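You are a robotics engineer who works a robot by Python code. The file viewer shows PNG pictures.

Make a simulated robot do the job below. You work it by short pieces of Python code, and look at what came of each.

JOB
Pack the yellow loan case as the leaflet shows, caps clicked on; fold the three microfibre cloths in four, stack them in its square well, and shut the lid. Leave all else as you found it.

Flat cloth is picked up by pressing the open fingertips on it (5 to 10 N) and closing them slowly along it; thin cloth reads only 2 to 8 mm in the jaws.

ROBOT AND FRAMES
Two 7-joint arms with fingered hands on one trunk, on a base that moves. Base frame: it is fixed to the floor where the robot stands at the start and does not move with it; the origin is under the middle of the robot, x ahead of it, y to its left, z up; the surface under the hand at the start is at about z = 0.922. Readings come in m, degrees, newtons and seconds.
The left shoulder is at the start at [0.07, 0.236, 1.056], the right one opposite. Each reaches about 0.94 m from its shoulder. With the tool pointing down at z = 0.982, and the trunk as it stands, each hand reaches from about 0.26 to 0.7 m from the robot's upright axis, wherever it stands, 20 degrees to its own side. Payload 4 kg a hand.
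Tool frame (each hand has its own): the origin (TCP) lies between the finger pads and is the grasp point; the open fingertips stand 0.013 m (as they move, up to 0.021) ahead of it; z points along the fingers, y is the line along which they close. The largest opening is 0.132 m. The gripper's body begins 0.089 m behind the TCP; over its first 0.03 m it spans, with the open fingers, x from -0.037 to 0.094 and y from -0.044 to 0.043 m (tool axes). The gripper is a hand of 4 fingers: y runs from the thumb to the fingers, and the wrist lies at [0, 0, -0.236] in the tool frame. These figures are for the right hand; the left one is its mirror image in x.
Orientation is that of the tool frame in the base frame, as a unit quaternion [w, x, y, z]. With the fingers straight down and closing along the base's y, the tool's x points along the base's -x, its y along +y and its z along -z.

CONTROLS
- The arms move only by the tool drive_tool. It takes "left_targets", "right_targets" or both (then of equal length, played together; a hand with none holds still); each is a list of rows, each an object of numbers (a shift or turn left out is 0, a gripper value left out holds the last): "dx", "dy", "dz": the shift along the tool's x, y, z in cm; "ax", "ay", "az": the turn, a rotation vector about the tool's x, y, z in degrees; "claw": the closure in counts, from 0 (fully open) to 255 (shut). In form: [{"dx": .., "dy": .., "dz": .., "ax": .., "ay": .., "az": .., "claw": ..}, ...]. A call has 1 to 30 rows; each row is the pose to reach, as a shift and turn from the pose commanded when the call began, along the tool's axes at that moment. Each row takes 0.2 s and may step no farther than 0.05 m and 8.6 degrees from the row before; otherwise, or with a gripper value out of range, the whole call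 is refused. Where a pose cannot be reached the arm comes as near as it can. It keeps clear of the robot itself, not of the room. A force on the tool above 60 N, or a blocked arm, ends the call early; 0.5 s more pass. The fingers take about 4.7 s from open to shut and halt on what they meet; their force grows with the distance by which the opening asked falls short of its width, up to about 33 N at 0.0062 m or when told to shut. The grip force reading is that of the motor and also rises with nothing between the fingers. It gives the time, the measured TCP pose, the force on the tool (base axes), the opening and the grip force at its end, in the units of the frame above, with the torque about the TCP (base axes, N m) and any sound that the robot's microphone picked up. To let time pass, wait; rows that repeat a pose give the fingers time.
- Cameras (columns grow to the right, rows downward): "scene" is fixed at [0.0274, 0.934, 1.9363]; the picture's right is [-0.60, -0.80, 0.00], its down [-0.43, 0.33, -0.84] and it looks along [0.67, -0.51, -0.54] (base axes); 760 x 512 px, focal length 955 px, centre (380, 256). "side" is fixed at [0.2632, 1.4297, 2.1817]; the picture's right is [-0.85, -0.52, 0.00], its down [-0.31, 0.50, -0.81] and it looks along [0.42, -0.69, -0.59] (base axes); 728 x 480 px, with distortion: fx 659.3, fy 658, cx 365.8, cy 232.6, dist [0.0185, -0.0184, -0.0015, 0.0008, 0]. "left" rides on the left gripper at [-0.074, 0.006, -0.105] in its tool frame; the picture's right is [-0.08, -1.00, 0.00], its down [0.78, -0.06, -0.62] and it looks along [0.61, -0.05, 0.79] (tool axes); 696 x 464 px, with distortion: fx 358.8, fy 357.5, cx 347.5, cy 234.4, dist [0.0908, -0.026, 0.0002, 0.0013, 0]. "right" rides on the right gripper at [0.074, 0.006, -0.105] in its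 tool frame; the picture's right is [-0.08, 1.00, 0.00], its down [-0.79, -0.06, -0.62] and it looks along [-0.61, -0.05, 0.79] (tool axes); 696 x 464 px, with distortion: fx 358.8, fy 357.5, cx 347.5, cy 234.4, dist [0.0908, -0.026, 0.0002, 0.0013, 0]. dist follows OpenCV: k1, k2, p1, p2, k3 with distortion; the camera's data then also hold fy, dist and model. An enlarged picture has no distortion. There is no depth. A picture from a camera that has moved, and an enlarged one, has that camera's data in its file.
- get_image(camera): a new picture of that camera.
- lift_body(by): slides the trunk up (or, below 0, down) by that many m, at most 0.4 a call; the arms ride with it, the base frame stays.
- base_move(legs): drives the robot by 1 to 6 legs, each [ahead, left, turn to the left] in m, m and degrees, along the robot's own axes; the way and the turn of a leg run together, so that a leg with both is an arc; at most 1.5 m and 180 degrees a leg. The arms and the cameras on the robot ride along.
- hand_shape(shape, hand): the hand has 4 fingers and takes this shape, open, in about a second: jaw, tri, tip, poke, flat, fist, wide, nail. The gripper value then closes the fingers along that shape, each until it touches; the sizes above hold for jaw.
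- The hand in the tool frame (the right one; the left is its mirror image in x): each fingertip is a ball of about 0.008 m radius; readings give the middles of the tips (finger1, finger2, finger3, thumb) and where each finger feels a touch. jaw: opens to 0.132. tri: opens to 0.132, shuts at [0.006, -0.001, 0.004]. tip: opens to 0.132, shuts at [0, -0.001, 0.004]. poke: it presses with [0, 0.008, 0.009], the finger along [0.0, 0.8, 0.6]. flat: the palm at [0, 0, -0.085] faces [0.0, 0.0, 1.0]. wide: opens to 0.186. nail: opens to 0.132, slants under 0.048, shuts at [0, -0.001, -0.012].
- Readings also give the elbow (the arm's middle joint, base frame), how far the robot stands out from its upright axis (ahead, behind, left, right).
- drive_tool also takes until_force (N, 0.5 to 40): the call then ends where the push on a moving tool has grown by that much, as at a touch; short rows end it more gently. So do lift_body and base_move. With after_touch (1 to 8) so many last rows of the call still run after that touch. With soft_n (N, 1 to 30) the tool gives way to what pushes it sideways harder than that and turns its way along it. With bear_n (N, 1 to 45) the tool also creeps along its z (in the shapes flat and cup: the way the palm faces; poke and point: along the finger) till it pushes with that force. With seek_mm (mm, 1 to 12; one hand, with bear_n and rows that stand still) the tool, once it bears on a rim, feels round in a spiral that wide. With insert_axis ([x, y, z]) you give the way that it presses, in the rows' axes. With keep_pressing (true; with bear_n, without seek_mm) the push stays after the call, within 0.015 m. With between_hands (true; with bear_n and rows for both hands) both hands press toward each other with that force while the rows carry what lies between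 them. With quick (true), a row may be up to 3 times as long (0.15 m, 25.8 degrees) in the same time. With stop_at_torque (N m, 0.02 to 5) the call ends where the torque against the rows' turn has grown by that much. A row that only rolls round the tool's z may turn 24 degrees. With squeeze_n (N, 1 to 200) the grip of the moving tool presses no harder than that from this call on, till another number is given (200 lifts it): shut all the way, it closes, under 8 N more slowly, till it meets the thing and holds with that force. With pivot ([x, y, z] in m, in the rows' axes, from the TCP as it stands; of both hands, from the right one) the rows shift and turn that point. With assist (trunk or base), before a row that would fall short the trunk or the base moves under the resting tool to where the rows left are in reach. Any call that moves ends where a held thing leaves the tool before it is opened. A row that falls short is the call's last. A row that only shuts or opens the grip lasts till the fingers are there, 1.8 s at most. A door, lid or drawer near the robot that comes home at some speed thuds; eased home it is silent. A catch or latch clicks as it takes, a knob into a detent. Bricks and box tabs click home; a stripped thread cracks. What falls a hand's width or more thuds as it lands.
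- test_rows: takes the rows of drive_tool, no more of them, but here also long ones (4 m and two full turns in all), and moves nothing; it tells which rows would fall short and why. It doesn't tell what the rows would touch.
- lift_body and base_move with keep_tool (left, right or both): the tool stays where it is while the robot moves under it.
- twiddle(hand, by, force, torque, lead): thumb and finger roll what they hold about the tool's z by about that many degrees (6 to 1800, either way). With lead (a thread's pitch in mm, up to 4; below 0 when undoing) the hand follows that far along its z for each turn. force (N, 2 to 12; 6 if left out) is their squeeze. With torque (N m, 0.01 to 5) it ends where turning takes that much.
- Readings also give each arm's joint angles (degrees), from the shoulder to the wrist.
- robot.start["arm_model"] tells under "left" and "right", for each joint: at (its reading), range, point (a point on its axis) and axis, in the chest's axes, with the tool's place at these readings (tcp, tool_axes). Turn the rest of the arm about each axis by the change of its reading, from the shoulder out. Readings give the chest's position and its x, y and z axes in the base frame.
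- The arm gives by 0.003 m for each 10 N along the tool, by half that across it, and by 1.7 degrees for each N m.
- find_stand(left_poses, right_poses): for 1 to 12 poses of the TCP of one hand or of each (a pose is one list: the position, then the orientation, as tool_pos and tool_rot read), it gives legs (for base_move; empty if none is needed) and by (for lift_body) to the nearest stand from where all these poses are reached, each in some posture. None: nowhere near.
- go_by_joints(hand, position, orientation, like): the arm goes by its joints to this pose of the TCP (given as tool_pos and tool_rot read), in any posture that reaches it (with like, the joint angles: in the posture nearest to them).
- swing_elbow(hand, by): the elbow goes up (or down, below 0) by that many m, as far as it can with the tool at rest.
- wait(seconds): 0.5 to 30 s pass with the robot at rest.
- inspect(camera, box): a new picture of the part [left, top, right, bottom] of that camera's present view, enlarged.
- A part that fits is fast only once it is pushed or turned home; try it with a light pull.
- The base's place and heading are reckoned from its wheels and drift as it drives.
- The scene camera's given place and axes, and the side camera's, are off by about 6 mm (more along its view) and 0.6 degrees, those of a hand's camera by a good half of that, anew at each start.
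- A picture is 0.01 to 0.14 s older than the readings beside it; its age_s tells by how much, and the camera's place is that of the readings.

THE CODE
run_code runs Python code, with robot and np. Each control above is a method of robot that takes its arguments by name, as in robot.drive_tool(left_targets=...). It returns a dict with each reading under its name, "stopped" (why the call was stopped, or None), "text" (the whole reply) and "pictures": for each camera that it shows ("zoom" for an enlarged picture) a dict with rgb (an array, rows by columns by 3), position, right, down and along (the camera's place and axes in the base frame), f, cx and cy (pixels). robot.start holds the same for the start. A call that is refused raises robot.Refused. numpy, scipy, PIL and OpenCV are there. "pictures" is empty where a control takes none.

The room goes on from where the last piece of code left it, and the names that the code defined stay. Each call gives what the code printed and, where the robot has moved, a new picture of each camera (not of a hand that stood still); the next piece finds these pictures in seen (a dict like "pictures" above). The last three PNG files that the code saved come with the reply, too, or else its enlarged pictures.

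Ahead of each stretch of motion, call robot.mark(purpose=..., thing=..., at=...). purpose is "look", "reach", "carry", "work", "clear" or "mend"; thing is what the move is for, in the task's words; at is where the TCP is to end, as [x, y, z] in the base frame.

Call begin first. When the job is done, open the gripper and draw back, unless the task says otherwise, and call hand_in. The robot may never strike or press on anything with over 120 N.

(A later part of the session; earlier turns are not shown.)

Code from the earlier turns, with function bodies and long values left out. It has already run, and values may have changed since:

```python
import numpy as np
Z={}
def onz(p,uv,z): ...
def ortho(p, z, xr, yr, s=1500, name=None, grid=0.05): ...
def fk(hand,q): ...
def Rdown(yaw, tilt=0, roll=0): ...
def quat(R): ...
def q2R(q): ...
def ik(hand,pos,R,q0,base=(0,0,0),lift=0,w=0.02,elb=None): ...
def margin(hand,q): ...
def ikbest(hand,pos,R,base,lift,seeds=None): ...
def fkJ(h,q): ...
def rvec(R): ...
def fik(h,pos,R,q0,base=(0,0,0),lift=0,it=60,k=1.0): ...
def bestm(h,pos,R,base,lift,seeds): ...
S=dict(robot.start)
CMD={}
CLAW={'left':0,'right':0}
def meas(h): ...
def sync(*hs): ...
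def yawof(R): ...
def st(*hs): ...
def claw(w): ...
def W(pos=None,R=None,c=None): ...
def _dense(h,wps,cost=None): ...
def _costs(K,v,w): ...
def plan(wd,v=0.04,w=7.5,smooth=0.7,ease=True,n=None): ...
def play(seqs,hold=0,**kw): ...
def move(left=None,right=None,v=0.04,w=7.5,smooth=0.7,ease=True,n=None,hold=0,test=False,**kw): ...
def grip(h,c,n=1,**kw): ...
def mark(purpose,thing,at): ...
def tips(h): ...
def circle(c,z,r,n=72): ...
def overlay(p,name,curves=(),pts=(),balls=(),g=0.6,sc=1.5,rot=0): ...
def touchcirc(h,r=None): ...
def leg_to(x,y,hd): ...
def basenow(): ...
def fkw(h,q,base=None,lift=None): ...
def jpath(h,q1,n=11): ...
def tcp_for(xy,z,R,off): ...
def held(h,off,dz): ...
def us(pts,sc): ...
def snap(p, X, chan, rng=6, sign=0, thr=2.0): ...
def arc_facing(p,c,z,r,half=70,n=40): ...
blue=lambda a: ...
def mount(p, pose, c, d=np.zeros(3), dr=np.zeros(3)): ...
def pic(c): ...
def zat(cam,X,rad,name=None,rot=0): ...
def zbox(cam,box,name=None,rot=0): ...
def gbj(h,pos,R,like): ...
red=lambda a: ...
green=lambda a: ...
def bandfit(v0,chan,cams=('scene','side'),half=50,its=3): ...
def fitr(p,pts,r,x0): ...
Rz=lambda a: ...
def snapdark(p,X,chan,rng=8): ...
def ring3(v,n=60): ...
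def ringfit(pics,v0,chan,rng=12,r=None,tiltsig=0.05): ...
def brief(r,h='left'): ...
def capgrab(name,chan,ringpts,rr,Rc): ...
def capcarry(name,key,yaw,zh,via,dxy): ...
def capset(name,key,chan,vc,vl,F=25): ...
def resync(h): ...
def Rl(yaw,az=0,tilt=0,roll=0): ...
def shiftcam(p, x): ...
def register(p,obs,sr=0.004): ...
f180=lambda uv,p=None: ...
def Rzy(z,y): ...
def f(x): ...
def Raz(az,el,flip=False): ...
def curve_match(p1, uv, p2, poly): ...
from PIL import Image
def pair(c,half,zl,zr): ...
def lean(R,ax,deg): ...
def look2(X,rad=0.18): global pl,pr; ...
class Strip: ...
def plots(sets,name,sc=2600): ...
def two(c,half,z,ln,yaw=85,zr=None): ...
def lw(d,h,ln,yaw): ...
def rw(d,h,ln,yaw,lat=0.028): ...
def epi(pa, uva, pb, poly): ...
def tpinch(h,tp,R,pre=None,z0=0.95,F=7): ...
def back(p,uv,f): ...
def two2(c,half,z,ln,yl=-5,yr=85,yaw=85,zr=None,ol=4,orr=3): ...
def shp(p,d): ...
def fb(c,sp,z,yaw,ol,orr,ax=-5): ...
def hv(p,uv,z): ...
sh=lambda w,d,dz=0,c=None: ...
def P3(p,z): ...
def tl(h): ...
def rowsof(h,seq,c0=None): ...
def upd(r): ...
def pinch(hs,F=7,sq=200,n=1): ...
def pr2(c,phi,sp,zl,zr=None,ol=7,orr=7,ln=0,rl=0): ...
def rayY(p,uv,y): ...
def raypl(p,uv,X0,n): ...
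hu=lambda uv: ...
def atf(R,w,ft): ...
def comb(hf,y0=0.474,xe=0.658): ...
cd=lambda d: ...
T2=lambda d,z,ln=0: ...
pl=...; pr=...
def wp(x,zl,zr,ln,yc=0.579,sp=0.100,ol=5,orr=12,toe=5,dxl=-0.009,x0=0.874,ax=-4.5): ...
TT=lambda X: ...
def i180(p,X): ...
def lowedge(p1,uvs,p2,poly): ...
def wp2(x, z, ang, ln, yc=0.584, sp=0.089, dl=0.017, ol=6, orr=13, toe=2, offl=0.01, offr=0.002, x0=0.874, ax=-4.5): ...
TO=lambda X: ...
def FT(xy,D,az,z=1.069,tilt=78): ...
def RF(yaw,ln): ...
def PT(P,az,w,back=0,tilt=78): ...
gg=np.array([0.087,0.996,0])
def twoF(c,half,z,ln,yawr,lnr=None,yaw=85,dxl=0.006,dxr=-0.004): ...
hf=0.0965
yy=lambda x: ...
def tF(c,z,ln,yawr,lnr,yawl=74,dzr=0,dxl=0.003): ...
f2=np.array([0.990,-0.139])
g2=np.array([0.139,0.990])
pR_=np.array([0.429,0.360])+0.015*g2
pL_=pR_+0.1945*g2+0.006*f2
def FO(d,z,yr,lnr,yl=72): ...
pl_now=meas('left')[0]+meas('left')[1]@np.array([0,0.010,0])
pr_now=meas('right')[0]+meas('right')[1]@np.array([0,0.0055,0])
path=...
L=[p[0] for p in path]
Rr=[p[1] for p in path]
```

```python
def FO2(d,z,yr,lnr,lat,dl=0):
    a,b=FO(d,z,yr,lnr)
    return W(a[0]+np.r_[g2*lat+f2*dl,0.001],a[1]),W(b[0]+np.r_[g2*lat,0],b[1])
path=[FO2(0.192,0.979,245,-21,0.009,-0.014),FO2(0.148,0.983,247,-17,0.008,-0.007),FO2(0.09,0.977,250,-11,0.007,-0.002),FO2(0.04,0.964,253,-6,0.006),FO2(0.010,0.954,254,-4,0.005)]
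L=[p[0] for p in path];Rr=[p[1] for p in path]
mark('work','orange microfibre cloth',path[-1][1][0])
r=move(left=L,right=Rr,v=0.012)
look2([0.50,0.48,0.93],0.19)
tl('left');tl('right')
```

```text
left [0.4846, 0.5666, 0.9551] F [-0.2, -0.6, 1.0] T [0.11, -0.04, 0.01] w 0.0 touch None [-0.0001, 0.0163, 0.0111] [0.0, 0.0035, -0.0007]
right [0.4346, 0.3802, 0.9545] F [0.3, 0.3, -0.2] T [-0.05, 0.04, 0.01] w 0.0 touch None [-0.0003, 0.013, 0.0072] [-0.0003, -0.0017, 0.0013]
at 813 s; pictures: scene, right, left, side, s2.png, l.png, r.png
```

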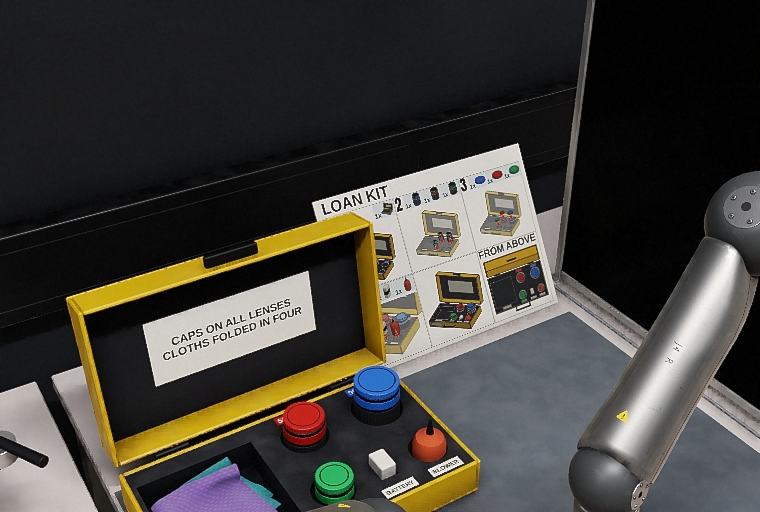

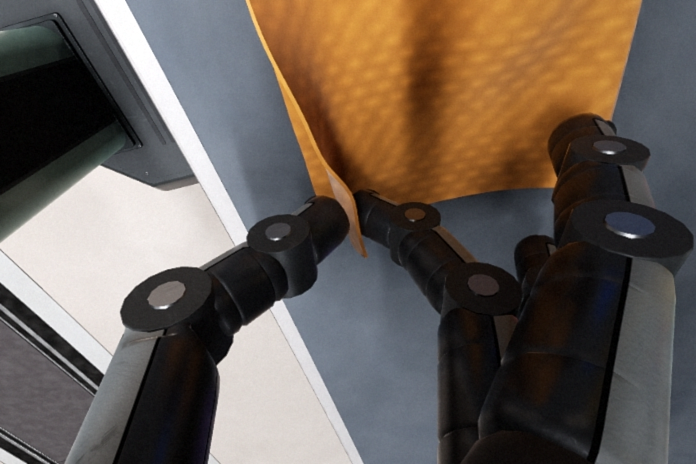

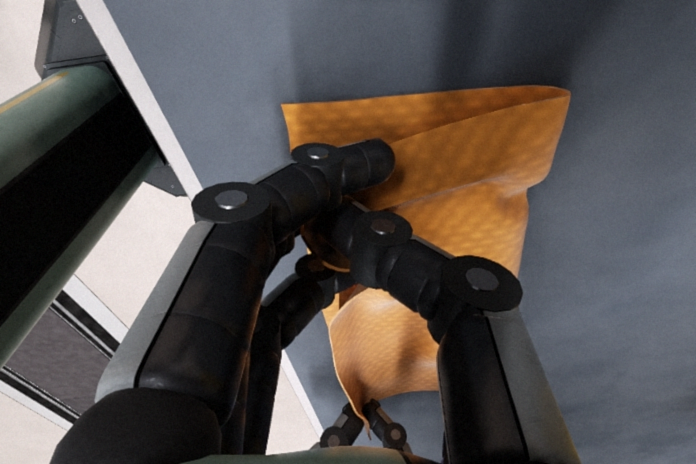

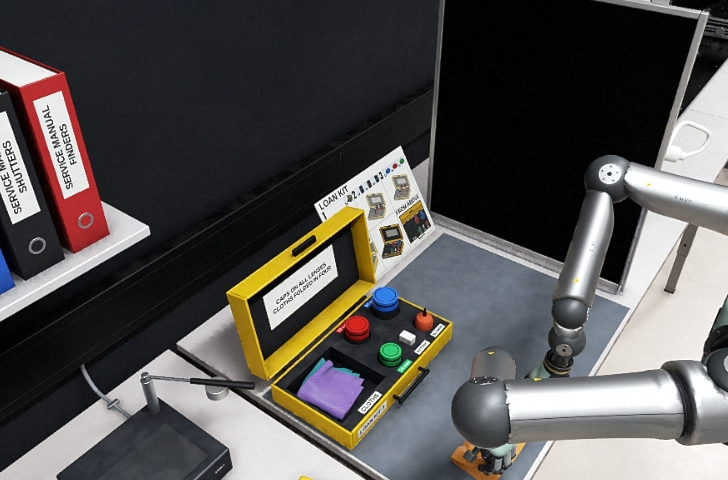

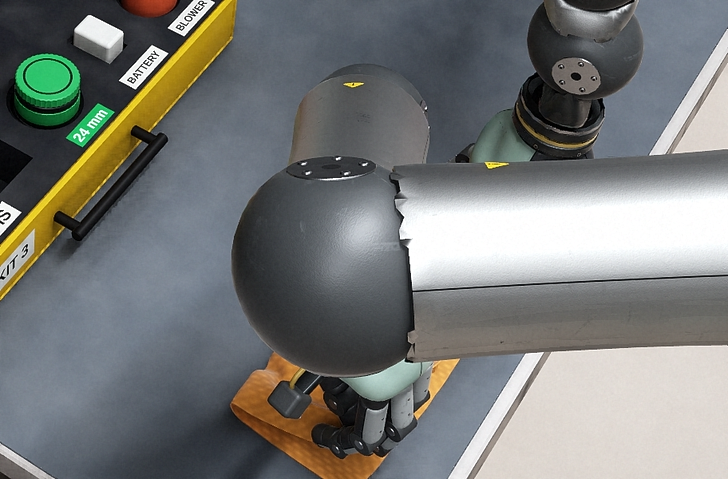

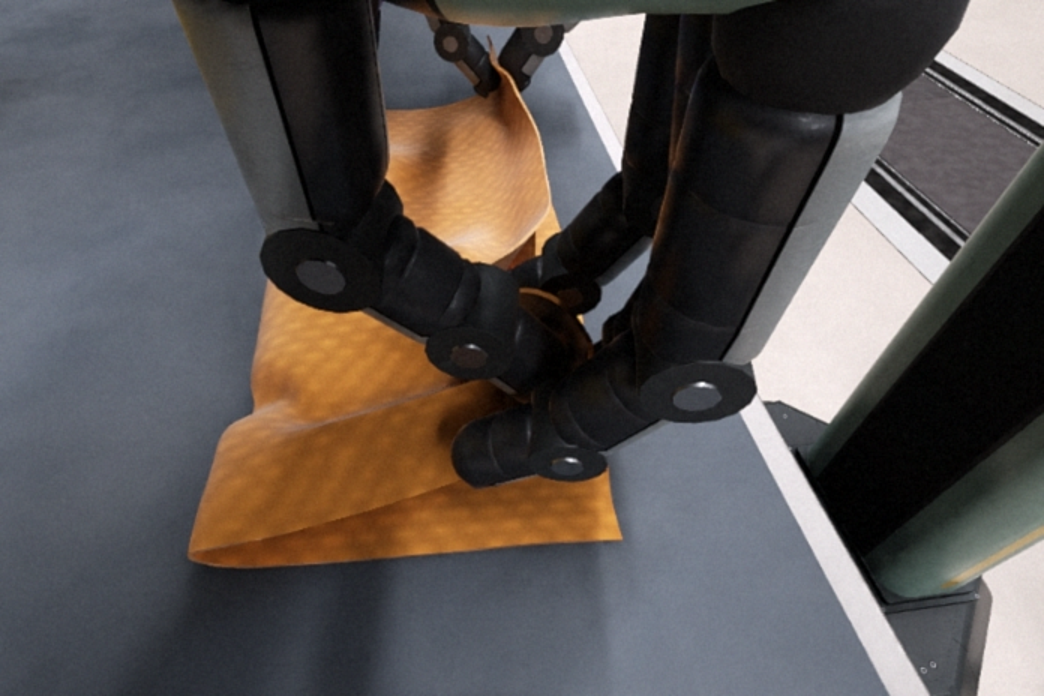

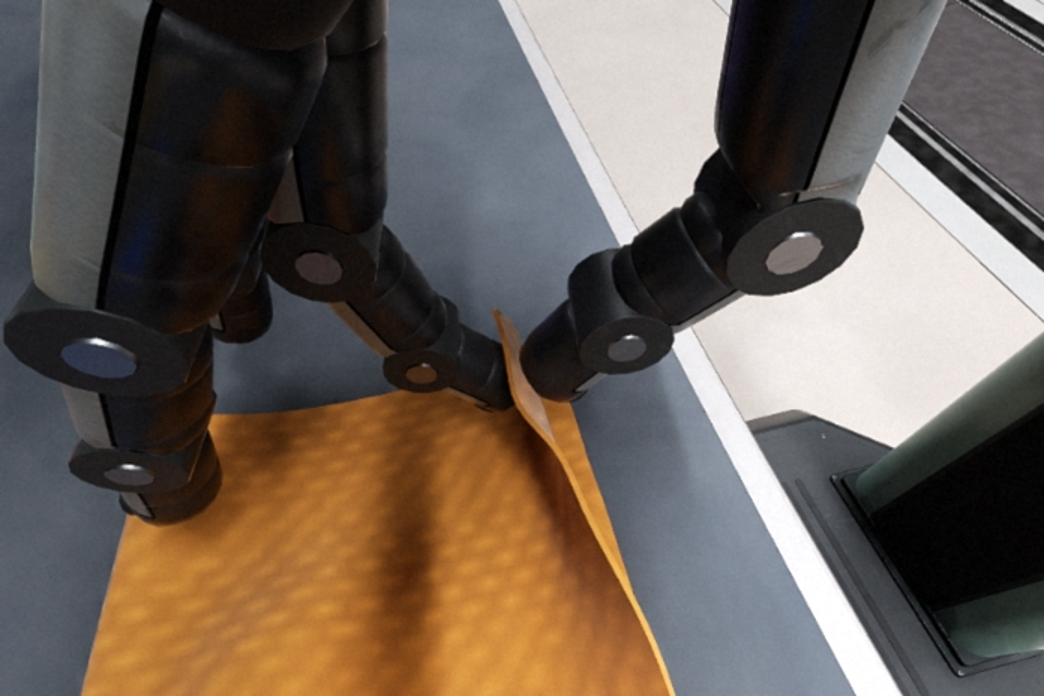

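```python
A=onz(pl,hu((622,540)),0.9245);Bc=onz(pl,hu((188,555)),0.928);print('left',A,Bc,(Bc-A)[:2]@f2)
print('crease by left',[onz(pl,hu(q),0.930).round(3).tolist() for q in [(205,490),(253,380),(265,290)]])
print('top layer left edge',[onz(pl,hu(q),z).round(3).tolist() for q,z in [((300,528),0.934),((450,483),0.94)]])
A=onz(pr,hu((590,450)),0.9245);A2=onz(pr,hu((625,570)),0.9245);Bc=onz(pr,hu((118,550)),0.930);B2=onz(pr,hu((83,690)),0.930);print('right',A,A2,Bc,B2,(Bc-A)[:2]@f2,(B2-A2)[:2]@f2)
print('right side edge',onz(pr,hu((240,414)),0.928),onz(pr,hu((400,391)),0.935))
print(tips('left'),tips('right'))
zl=zat('left',[0.49,0.55,0.94],0.05,'a.png',180)
im=np.array(Image.open('a.png')).astype(float);Image.fromarray(np.clip(255*(im/255)**0.6,0,255).astype(np.uint8)).save('a.png')
zs=zat('side',[0.50,0.57,0.93],0.05,'b.png')
```

```text
left [0.468 0.604 0.924] [0.567 0.584 0.928] 0.10111399637137093
crease by left [[0.565, 0.569, 0.93], [0.557, 0.535, 0.93], [0.557, 0.495, 0.93]]
top layer left edge [[0.541, 0.587, 0.934], [0.506, 0.587, 0.94]]
right [0.428 0.394 0.924] [0.433 0.424 0.924] [0.543 0.377 0.93 ] [0.547 0.405 0.93 ] 0.11550826989906252 0.11569314415322952
right side edge [0.515 0.349 0.928] [0.472 0.363 0.935]
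[[0.496 0.587 0.95 ]
 [0.469 0.571 0.944]
 [0.482 0.543 0.954]
 [0.481 0.568 0.956]] [[0.516 0.382 0.957]
 [0.448 0.377 0.948]
 [0.504 0.337 0.954]
 [0.433 0.38  0.953]]
at 813 s; pictures: a.png, b.png
```

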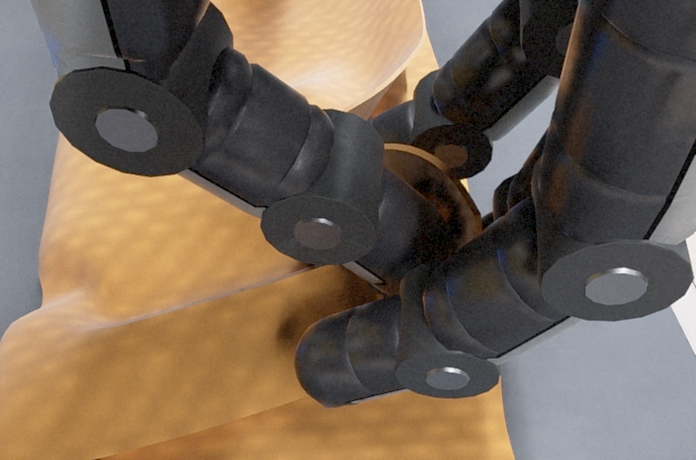

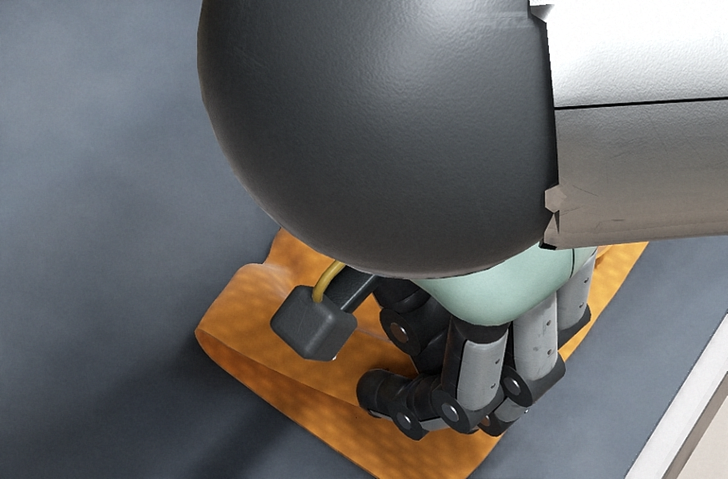

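```python
wl=W(CMD['left'][0]+np.r_[g2*0.002,-0.003],CMD['left'][1]);wr=W(CMD['right'][0]+np.r_[-f2*0.008,-0.003],CMD['right'][1])
r=move(left=[wl],right=[wr],v=0.005)
mark('clear','orange microfibre cloth',wr[0]+[-0.026,0,0.035])
c=claw(0.024)
r=upd(robot.drive_tool(left_targets=[{'claw':c}],right_targets=[{'claw':c}],squeeze_n=200));CLAW['left']=CLAW['right']=c
print(r['stopped']);tl('left');tl('right')
if r['stopped'] or S['left_width']<0.018:
    if r['stopped']: sync()
    r=upd(robot.drive_tool(left_targets=[{'claw':c}],right_targets=[{'claw':c}]));tl('left')
s2_=lambda w,d,l,dz:W(w[0]+np.r_[f2*d+g2*l,dz],w[1])
r=move(left=[s2_(wl,-0.022,0.008,0.0),s2_(wl,-0.034,0.012,0.010),s2_(wl,-0.032,0.012,0.04)],right=[s2_(wr,-0.02,0,0.001),s2_(wr,-0.028,0,0.012),s2_(wr,-0.026,0,0.04)],v=0.01)
look2([0.50,0.48,0.93],0.19)
tl('left');tl('right')
```

```text
None
left [0.4851, 0.5692, 0.9524] F [-0.4, -0.1, 1.1] T [0.04, -0.07, 0.02] w 0.0245 touch None [0.0002, 0.02, 0.0045] [-0.0002, -0.0221, 0.0035]
right [0.4275, 0.3816, 0.952] F [0.1, 0.4, -0.4] T [-0.06, 0.02, 0.01] w 0.023 touch None [0.0001, 0.0196, 0.0067] [-0.0002, -0.0224, 0.0036]
left [0.4548, 0.5853, 0.9922] F [-0.1, -0.2, 0.8] T [0.05, -0.03, 0.02] w 0.0245 touch None [0.0002, 0.02, 0.0045] [-0.0002, -0.0221, 0.0035]
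right [0.4014, 0.3848, 0.9922] F [0.0, 0.5, -0.3] T [-0.08, 0.01, 0.0] w 0.0229 touch None [0.0001, 0.0196, 0.0067] [-0.0002, -0.0224, 0.0036]
at 818 s; pictures: scene, right, left, side, s2.png, l.png, r.png
```

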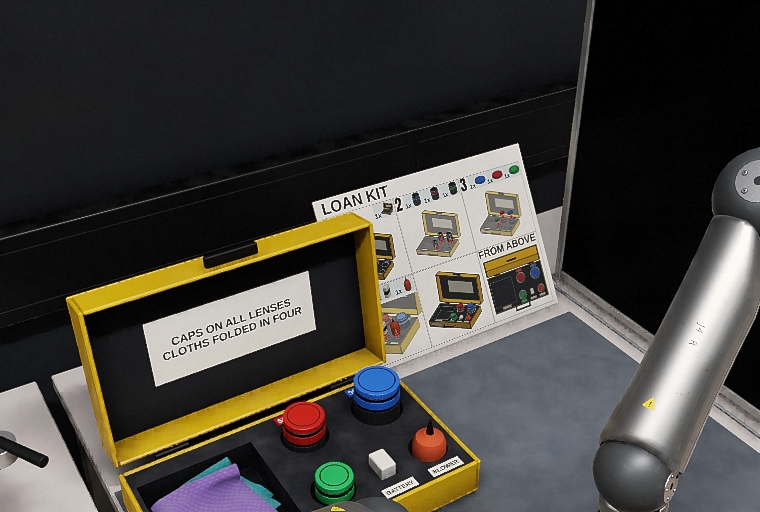

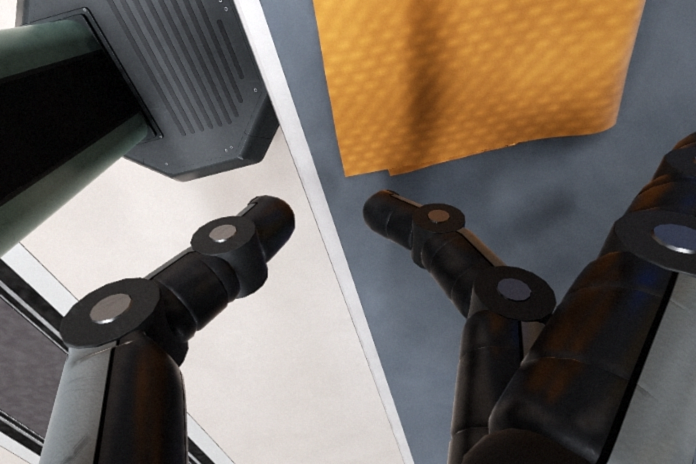

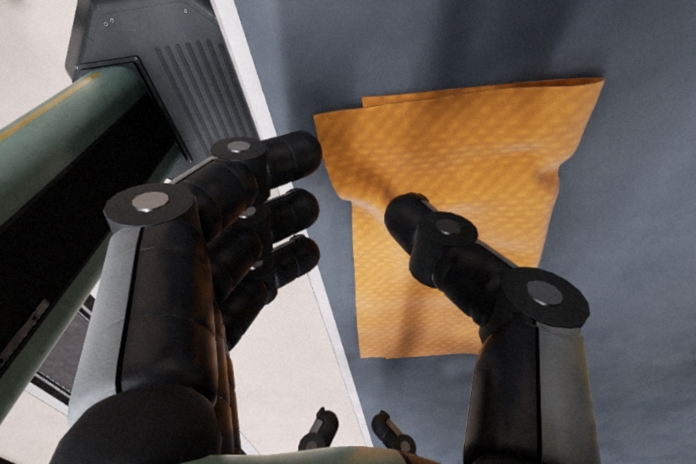

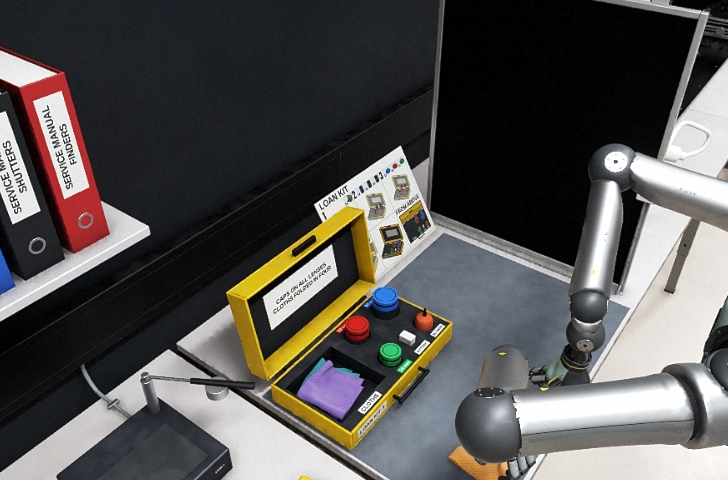

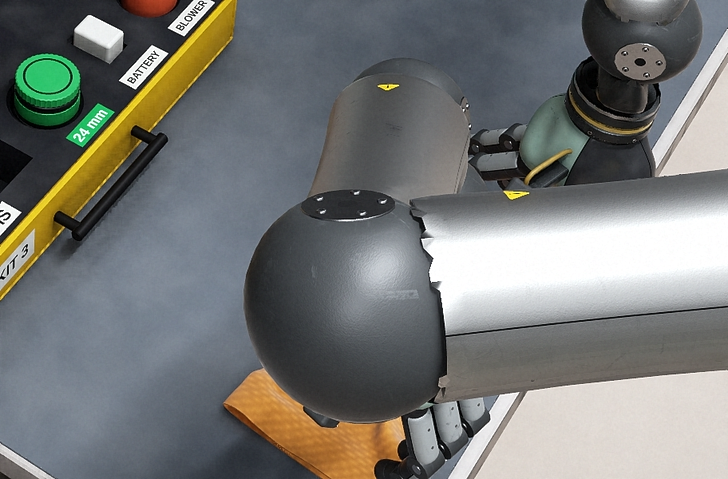

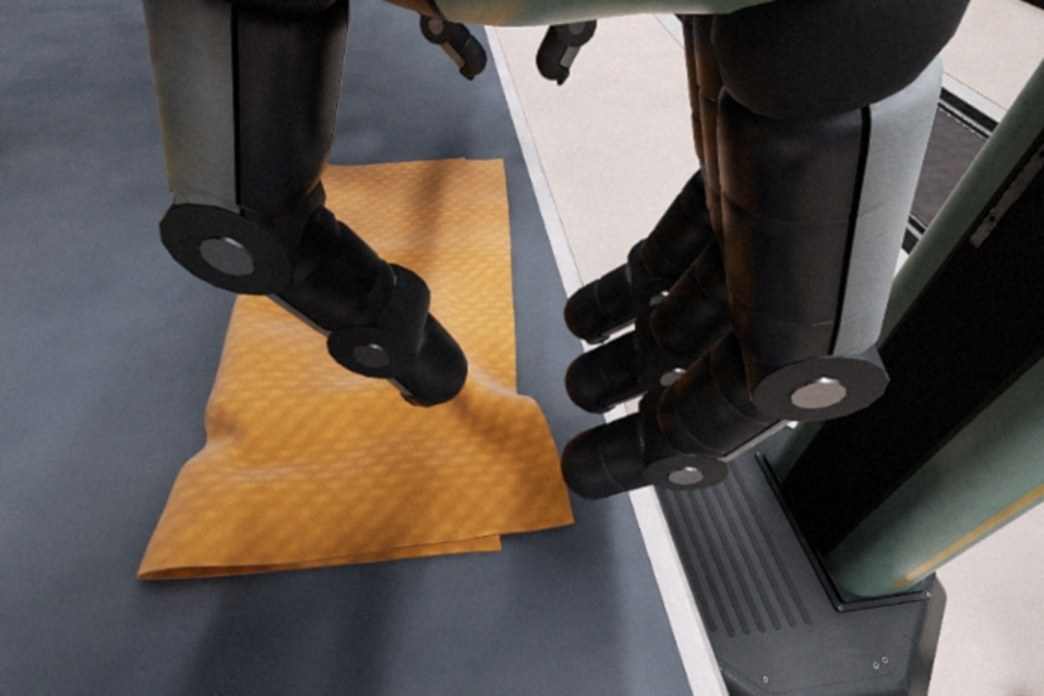

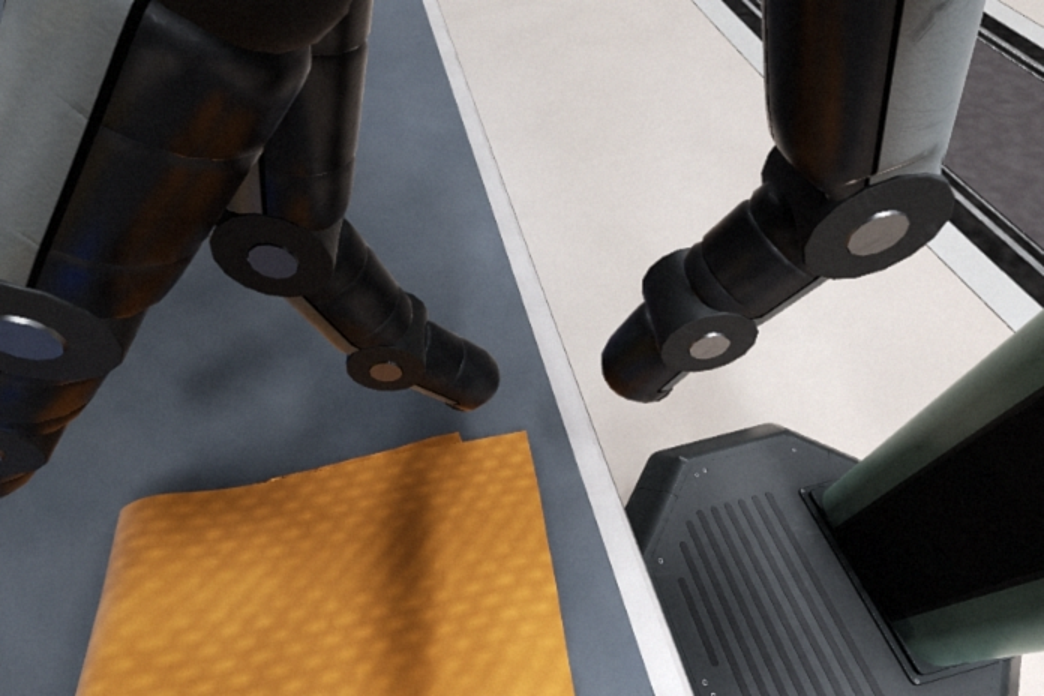

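```python
print(meas('left'), meas('right'))
print(CMD, CLAW)
```

```text
(array([0.455, 0.585, 0.992]), array([[-0.308, -0.952,  0.002],
       [-0.949,  0.307, -0.07 ],
       [ 0.066, -0.023, -0.998]])) (array([0.401, 0.385, 0.992]), array([[ 0.268,  0.96 ,  0.076],
       [ 0.961, -0.272,  0.045],
       [ 0.064,  0.061, -0.996]]))
{'left': (array([0.454, 0.585, 0.992]), array([[-0.309, -0.951,  0.   ],
       [-0.949,  0.308, -0.07 ],
       [ 0.066, -0.022, -0.998]])), 'right': (array([0.403, 0.385, 0.991]), array([[ 0.271,  0.959,  0.078],
       [ 0.96 , -0.275,  0.045],
       [ 0.065,  0.063, -0.996]]))} {'left': np.float64(208.63636363636363), 'right': np.float64(208.63636363636363)}
at 818 s; pictures: none, as the robot has not moved
```

```python
look2((0.50,0.47,0.93),0.2)
ortho(pl,0.926,(0.36,0.66),(0.28,0.68),2000,'ol.png',0.02)
ortho(pr,0.926,(0.36,0.66),(0.28,0.68),2000,'or.png',0.02)
ortho(Z['s2'],0.926,(0.36,0.66),(0.28,0.68),2000,'os.png',0.02)
print(S['text'])
```

```text
clock: 817.7
left_tool_pos: [0.4548, 0.5853, 0.9922]
left_tool_rot: [-0.02, -0.588, 0.808, -0.029]
left_wrist_force: [-0.1, -0.2, 0.8]
left_ft_torque: [0.05, -0.03, 0.02]
left_width: 0.0245
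left_gripper_force: 0.0
left_shape: jaw
left_fingertips: [[-0.023, 0.02, 0.0049], [0.0002, 0.02, 0.0045], [0.0232, 0.0207, 0.0049], [-0.0002, -0.0221, 0.0035]]
left_joint angles: [89.6, 47.0, -122.1, 120.4, -57.4, -15.2, -33.7]
left_elbow: [0.4131, 0.852, 1.4421]
right_tool_pos: [0.4014, 0.3848, 0.9922]
right_tool_rot: [0.005, 0.796, 0.603, 0.044]
right_wrist_force: [0.0, 0.5, -0.3]
right_ft_torque: [-0.08, 0.01, 0.0]
right_width: 0.0229
right_gripper_force: 0.0
right_shape: tip
right_fingertips: [[0.0223, 0.1016, -0.0121], [0.0001, 0.0196, 0.0067], [-0.023, 0.1027, -0.0116], [-0.0002, -0.0224, 0.0036]]
right_joint angles: [100.6, -2.2, -132.9, 115.1, -44.7, -11.9, -150.1]
right_elbow: [0.4309, 0.176, 1.503]
left joints allow a turn about the tool's z of: [140.0, -210.0]
right joints allow a turn about the tool's z of: [330.0, -30.0]
trunk travel left (down, up): [-0.94, 0.0]
robot x, y, heading: [0.0379, 0.4175, -6.0]
stands out: [0.49, 0.29, 0.55, 0.3]
chest position: [0.0449, 0.4183, 1.4606]
chest axes: [[0.9946, -0.1041, -0.0034], [0.1041, 0.9946, -0.0012], [0.0035, 0.0009, 1.0]]
stops so far: 1
at 818 s; pictures: ol.png, or.png, os.png
```

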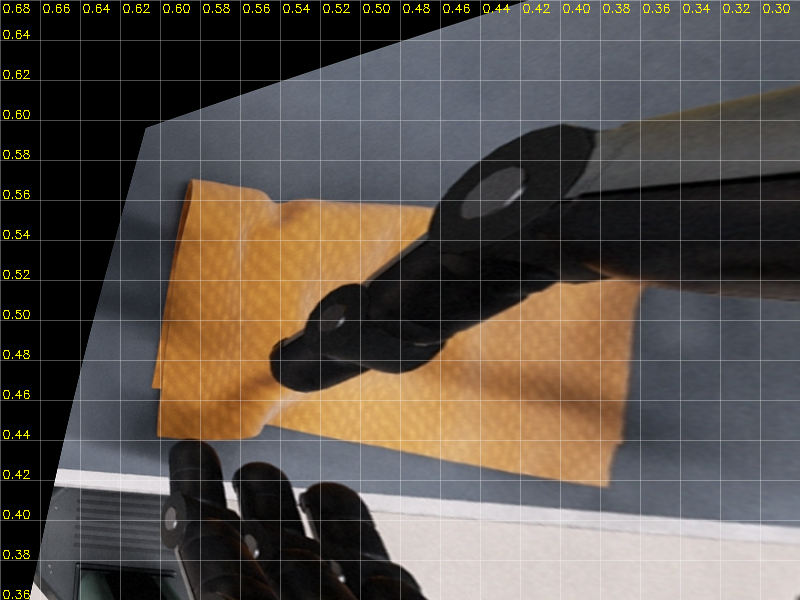

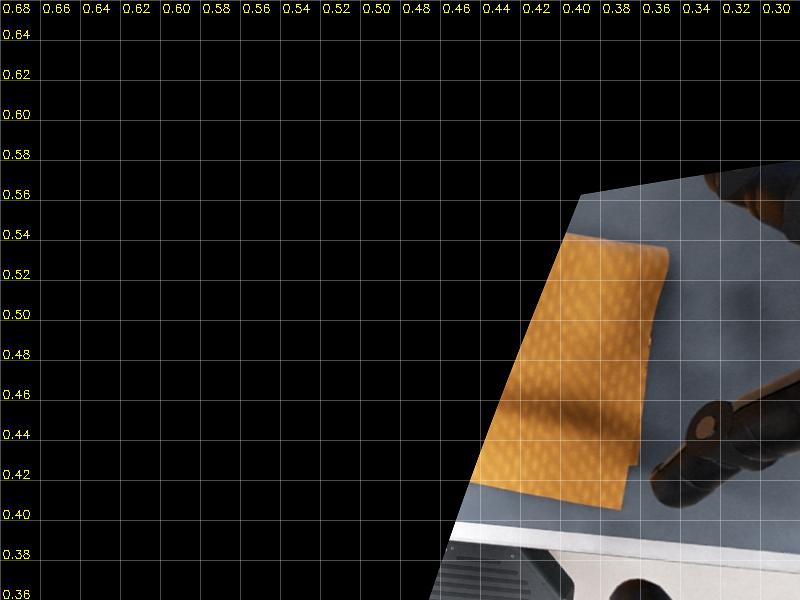

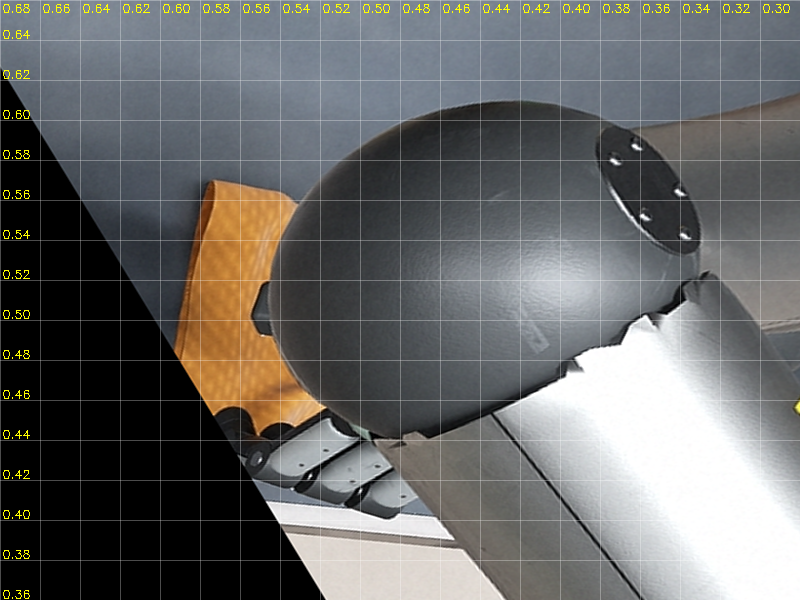

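```python
sync()
Lw=[W((0.50,0.565,1.0),Rl(48,176,3,0),claw(0.08)),W((0.553,0.52,0.995),Rl(20,176,6,-1),claw(0.04)),W((0.555,0.475,0.98),Rl(-2,176,6,-1),claw(0.033)),W((0.549,0.461,0.964),Rl(-8,172,6,-1),claw(0.033))]
Rw=[W((0.40,0.385,1.005),Rl(185,0,2,0),claw(0.025)),W((0.405,0.40,1.005),Rl(120,0,4,0),claw(0.03)),W((0.415,0.44,1.0),Rl(55,-8,6,0),claw(0.04)),W((0.432,0.482,0.995),Rl(-8,-8,7,-1),claw(0.05))]
r=move(left=Lw,right=Rw,v=0.03,w=8,test=True)
```

```text
35 rows: right hand would fall short: row 21, 22, 23, 24, 25, 26, 27, 28, 29, 30 (row 21: the arm would meet the robot's body; short by 0.002 m and 143.0 degrees; another posture of the arm reaches the last pose; with assist the robot looks for a place from which the rows are in reach)
left fingertips at the last pose, as now bent (base frame): [[0.574, 0.477, 0.957], [0.551, 0.48, 0.96], [0.529, 0.484, 0.962], [0.546, 0.439, 0.96]]
right fingertips at the last pose, as now bent (base frame): [[0.422, 0.586, 1.006], [0.436, 0.502, 0.989], [0.467, 0.58, 1.011], [0.43, 0.46, 0.991]]
at 818 s; pictures: scene, side
```

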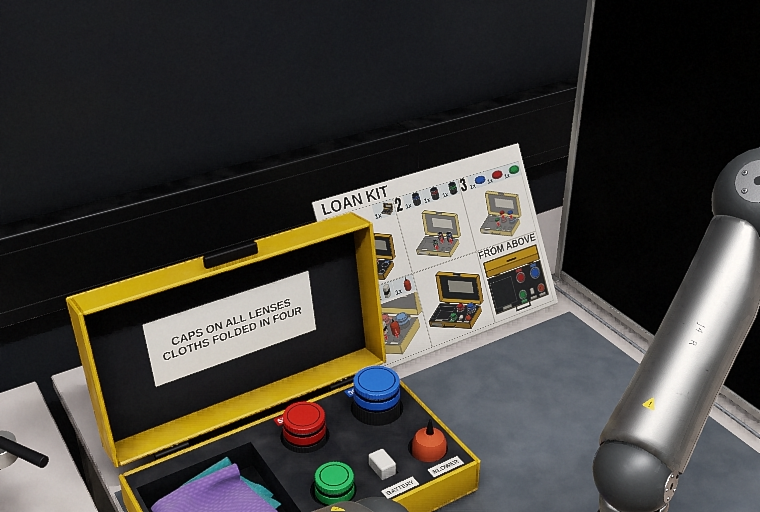

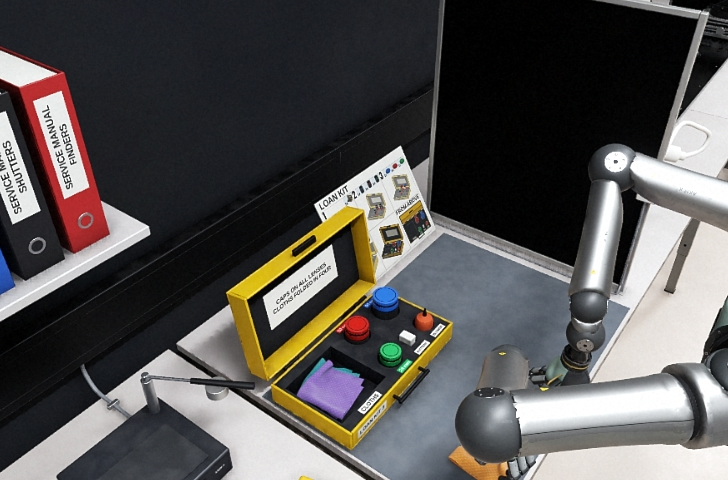

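```python
sq=plan({'left':Lw,'right':Rw},0.03,8,0.7,True,None)
N=len(sq['left']);idx=np.unique(np.linspace(0,N-1,30).round().astype(int))
rr=rowsof('right',[sq['right'][i] for i in idx]); ll=rowsof('left',[sq['left'][i] for i in idx])
for i,a in enumerate(rr): print(i+1,{k:round(v,1) for k,v in a.items()}, sq['left'][idx[i]][0].round(3))
print(robot.test_rows(right_targets=rr)['text'])
```

```text
1 {'dx': 0.0, 'dy': -0.0, 'dz': -0.0, 'ax': -0.0, 'ay': -0.1, 'az': 2.6, 'claw': 208.6} [0.457 0.585 0.992]
2 {'dx': 0.0, 'dy': -0.0, 'dz': -0.2, 'ax': -0.1, 'ay': -0.5, 'az': 9.8, 'claw': 208.4} [0.461 0.582 0.993]
3 {'dx': 0.0, 'dy': -0.0, 'dz': -0.3, 'ax': -0.1, 'ay': -0.9, 'az': 17.6, 'claw': 208.1} [0.466 0.58  0.994]
4 {'dx': 0.0, 'dy': -0.0, 'dz': -0.6, 'ax': -0.2, 'ay': -1.8, 'az': 33.2, 'claw': 207.7} [0.477 0.576 0.996]
5 {'dx': 0.0, 'dy': -0.0, 'dz': -0.8, 'ax': -0.3, 'ay': -2.2, 'az': 41.1, 'claw': 207.5} [0.482 0.573 0.997]
6 {'dx': 0.0, 'dy': -0.0, 'dz': -0.9, 'ax': -0.4, 'ay': -2.6, 'az': 48.9, 'claw': 207.3} [0.487 0.571 0.998]
7 {'dx': 0.1, 'dy': -0.1, 'dz': -1.1, 'ax': -0.4, 'ay': -3.0, 'az': 56.7, 'claw': 207.1} [0.492 0.569 0.999]
8 {'dx': 0.1, 'dy': -0.1, 'dz': -1.2, 'ax': -0.5, 'ay': -3.4, 'az': 64.5, 'claw': 206.8} [0.497 0.566 0.999]
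9 {'dx': 0.2, 'dy': -0.1, 'dz': -1.3, 'ax': -0.6, 'ay': -3.6, 'az': 72.3, 'claw': 206.2} [0.503 0.562 1.   ]
10 {'dx': 0.5, 'dy': -0.0, 'dz': -1.3, 'ax': -1.2, 'ay': -3.0, 'az': 88.0, 'claw': 203.9} [0.515 0.552 0.999]
11 {'dx': 0.7, 'dy': -0.0, 'dz': -1.2, 'ax': -1.5, 'ay': -2.7, 'az': 95.8, 'claw': 202.8} [0.522 0.547 0.998]
12 {'dx': 0.9, 'dy': -0.0, 'dz': -1.2, 'ax': -1.9, 'ay': -2.4, 'az': 103.6, 'claw': 201.6} [0.528 0.541 0.997]
13 {'dx': 1.1, 'dy': -0.0, 'dz': -1.2, 'ax': -2.2, 'ay': -2.0, 'az': 111.5, 'claw': 200.4} [0.534 0.536 0.997]
14 {'dx': 1.3, 'dy': -0.0, 'dz': -1.2, 'ax': -2.5, 'ay': -1.7, 'az': 119.3, 'claw': 199.3} [0.541 0.53  0.996]
15 {'dx': 1.5, 'dy': 0.0, 'dz': -1.2, 'ax': -2.9, 'ay': -1.3, 'az': 127.1, 'claw': 198.1} [0.547 0.525 0.996]
16 {'dx': 2.2, 'dy': -0.0, 'dz': -1.1, 'ax': -3.4, 'ay': -0.3, 'az': 142.7, 'claw': 194.5} [0.553 0.514 0.993]
17 {'dx': 2.7, 'dy': -0.0, 'dz': -1.0, 'ax': -3.5, 'ay': 0.3, 'az': 150.6, 'claw': 192.2} [0.554 0.509 0.991]
18 {'dx': 3.2, 'dy': -0.0, 'dz': -0.9, 'ax': -3.6, 'ay': 1.0, 'az': 158.4, 'claw': 189.8} [0.554 0.503 0.989]
19 {'dx': 3.7, 'dy': -0.1, 'dz': -0.8, 'ax': -3.8, 'ay': 1.6, 'az': 166.2, 'claw': 187.5} [0.554 0.498 0.988]
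20 {'dx': 4.1, 'dy': -0.1, 'dz': -0.7, 'ax': -3.9, 'ay': 2.4, 'az': 174.0, 'claw': 185.2} [0.554 0.492 0.986]
21 {'dx': 4.6, 'dy': -0.1, 'dz': -0.6, 'ax': 3.9, 'ay': -3.1, 'az': -178.1, 'claw': 182.9} [0.554 0.487 0.984]
22 {'dx': 5.6, 'dy': -0.1, 'dz': -0.4, 'ax': 3.5, 'ay': -4.0, 'az': -162.4, 'claw': 178.2} [0.555 0.477 0.98 ]
23 {'dx': 6.2, 'dy': -0.1, 'dz': -0.3, 'ax': 2.9, 'ay': -4.2, 'az': -154.6, 'claw': 175.8} [0.554 0.474 0.978]
24 {'dx': 6.7, 'dy': -0.0, 'dz': -0.2, 'ax': 2.3, 'ay': -4.2, 'az': -146.8, 'claw': 173.4} [0.554 0.472 0.976]
25 {'dx': 7.3, 'dy': 0.0, 'dz': -0.1, 'ax': 1.7, 'ay': -4.2, 'az': -138.9, 'claw': 171.0} [0.553 0.47  0.974]
26 {'dx': 7.8, 'dy': 0.1, 'dz': -0.0, 'ax': 1.1, 'ay': -4.2, 'az': -131.1, 'claw': 168.6} [0.552 0.468 0.972]
27 {'dx': 8.4, 'dy': 0.1, 'dz': 0.1, 'ax': 0.6, 'ay': -4.2, 'az': -123.3, 'claw': 166.2} [0.551 0.467 0.97 ]
28 {'dx': 9.5, 'dy': 0.2, 'dz': 0.3, 'ax': -0.4, 'ay': -4.2, 'az': -107.7, 'claw': 161.4} [0.55  0.463 0.966]
29 {'dx': 10.0, 'dy': 0.3, 'dz': 0.4, 'ax': -0.8, 'ay': -4.1, 'az': -100.5, 'claw': 159.2} [0.549 0.462 0.965]
30 {'dx': 10.2, 'dy': 0.3, 'dz': 0.4, 'ax': -1.0, 'ay': -4.1, 'az': -97.9, 'claw': 158.4} [0.549 0.461 0.964]
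right hand would fall short: row 21, 22, 23, 24, 25, 26, 27, 28, 29, 30 (row 21: the arm would meet the robot's body; short by 0.002 m and 143.0 degrees; another posture of the arm reaches the last pose; with assist the robot looks for a place from which the rows are in reach)
right fingertips at the last pose, as now bent (base frame): [[0.422, 0.586, 1.006], [0.436, 0.502, 0.989], [0.467, 0.58, 1.011], [0.43, 0.46, 0.991]]
at 818 s; pictures: scene, side
```

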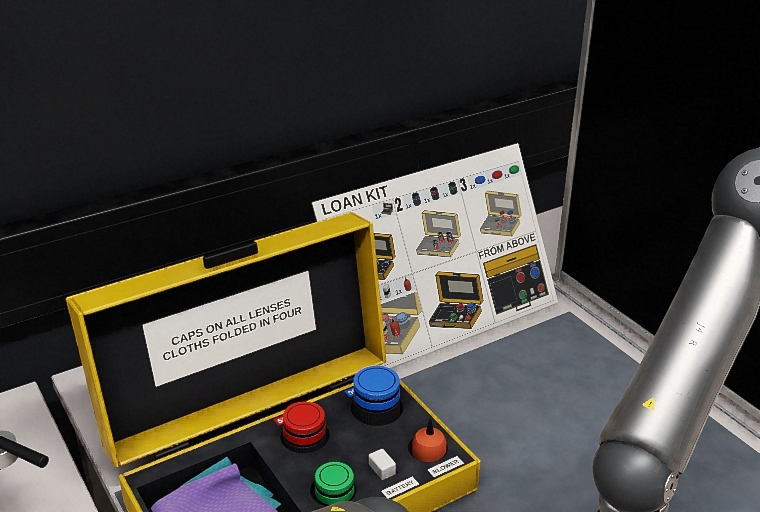

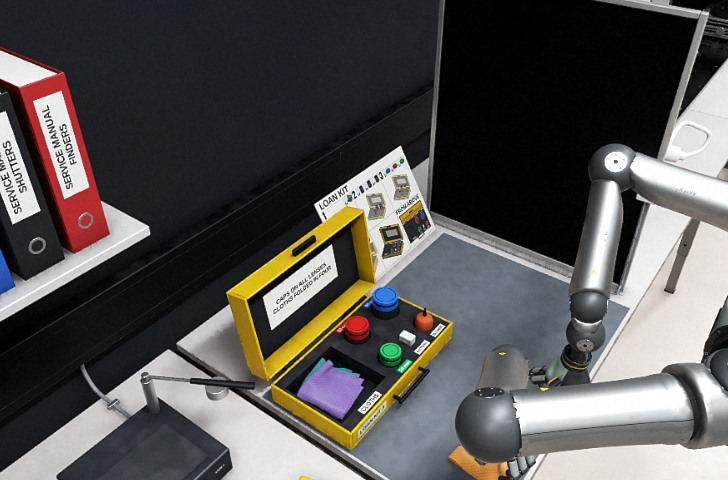

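```python
def unwrap(rows):
    out=[];prev=np.zeros(3)
    for r in rows:
        a=np.array([r['ax'],r['ay'],r['az']]);n=np.linalg.norm(a)
        if n>1e-6:
            b=a/n*(n-360)
            if np.linalg.norm(b-prev)<np.linalg.norm(a-prev): a=b
        prev=a;q=dict(r);q.update(ax=float(a[0]),ay=float(a[1]),az=float(a[2]));out.append(q)
    return out
t=robot.test_rows(left_targets=ll,right_targets=unwrap(rr))['text'];print(t)
if 'every row' in t:
    mark('reach','orange cloth',(0.549,0.461,0.964))
    upd(robot.hand_shape(shape='tip',hand='left'));CLAW['left']=0;sync()
    r=move(left=Lw,right=Rw,v=0.03,w=8)
    print(meas('left')[0],meas('right')[0],S['left_width'],S['right_width'],S['left_wrist_force'],S['right_wrist_force'])
    look2((0.50,0.47,0.93),0.2)
    ortho(pl,0.924,(0.38,0.64),(0.30,0.66),2400,'ol.png',0.02)
    ortho(pr,0.924,(0.38,0.64),(0.30,0.66),2400,'or.png',0.02)
```

```text
every row is in reach
left fingertips at the last pose, as now bent (base frame): [[0.574, 0.477, 0.957], [0.551, 0.48, 0.96], [0.529, 0.484, 0.962], [0.546, 0.439, 0.96]]
right fingertips at the last pose, as now bent (base frame): [[0.422, 0.586, 1.006], [0.436, 0.502, 0.989], [0.467, 0.58, 1.011], [0.43, 0.46, 0.991]]
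[0.549 0.461 0.964] [0.432 0.482 0.995] 0.0322 0.0491 [-0.1, 0.0, 0.8] [0.0, 0.3, -0.4]
at 827 s; pictures: scene, right, left, side, r.png, ol.png, or.png
```

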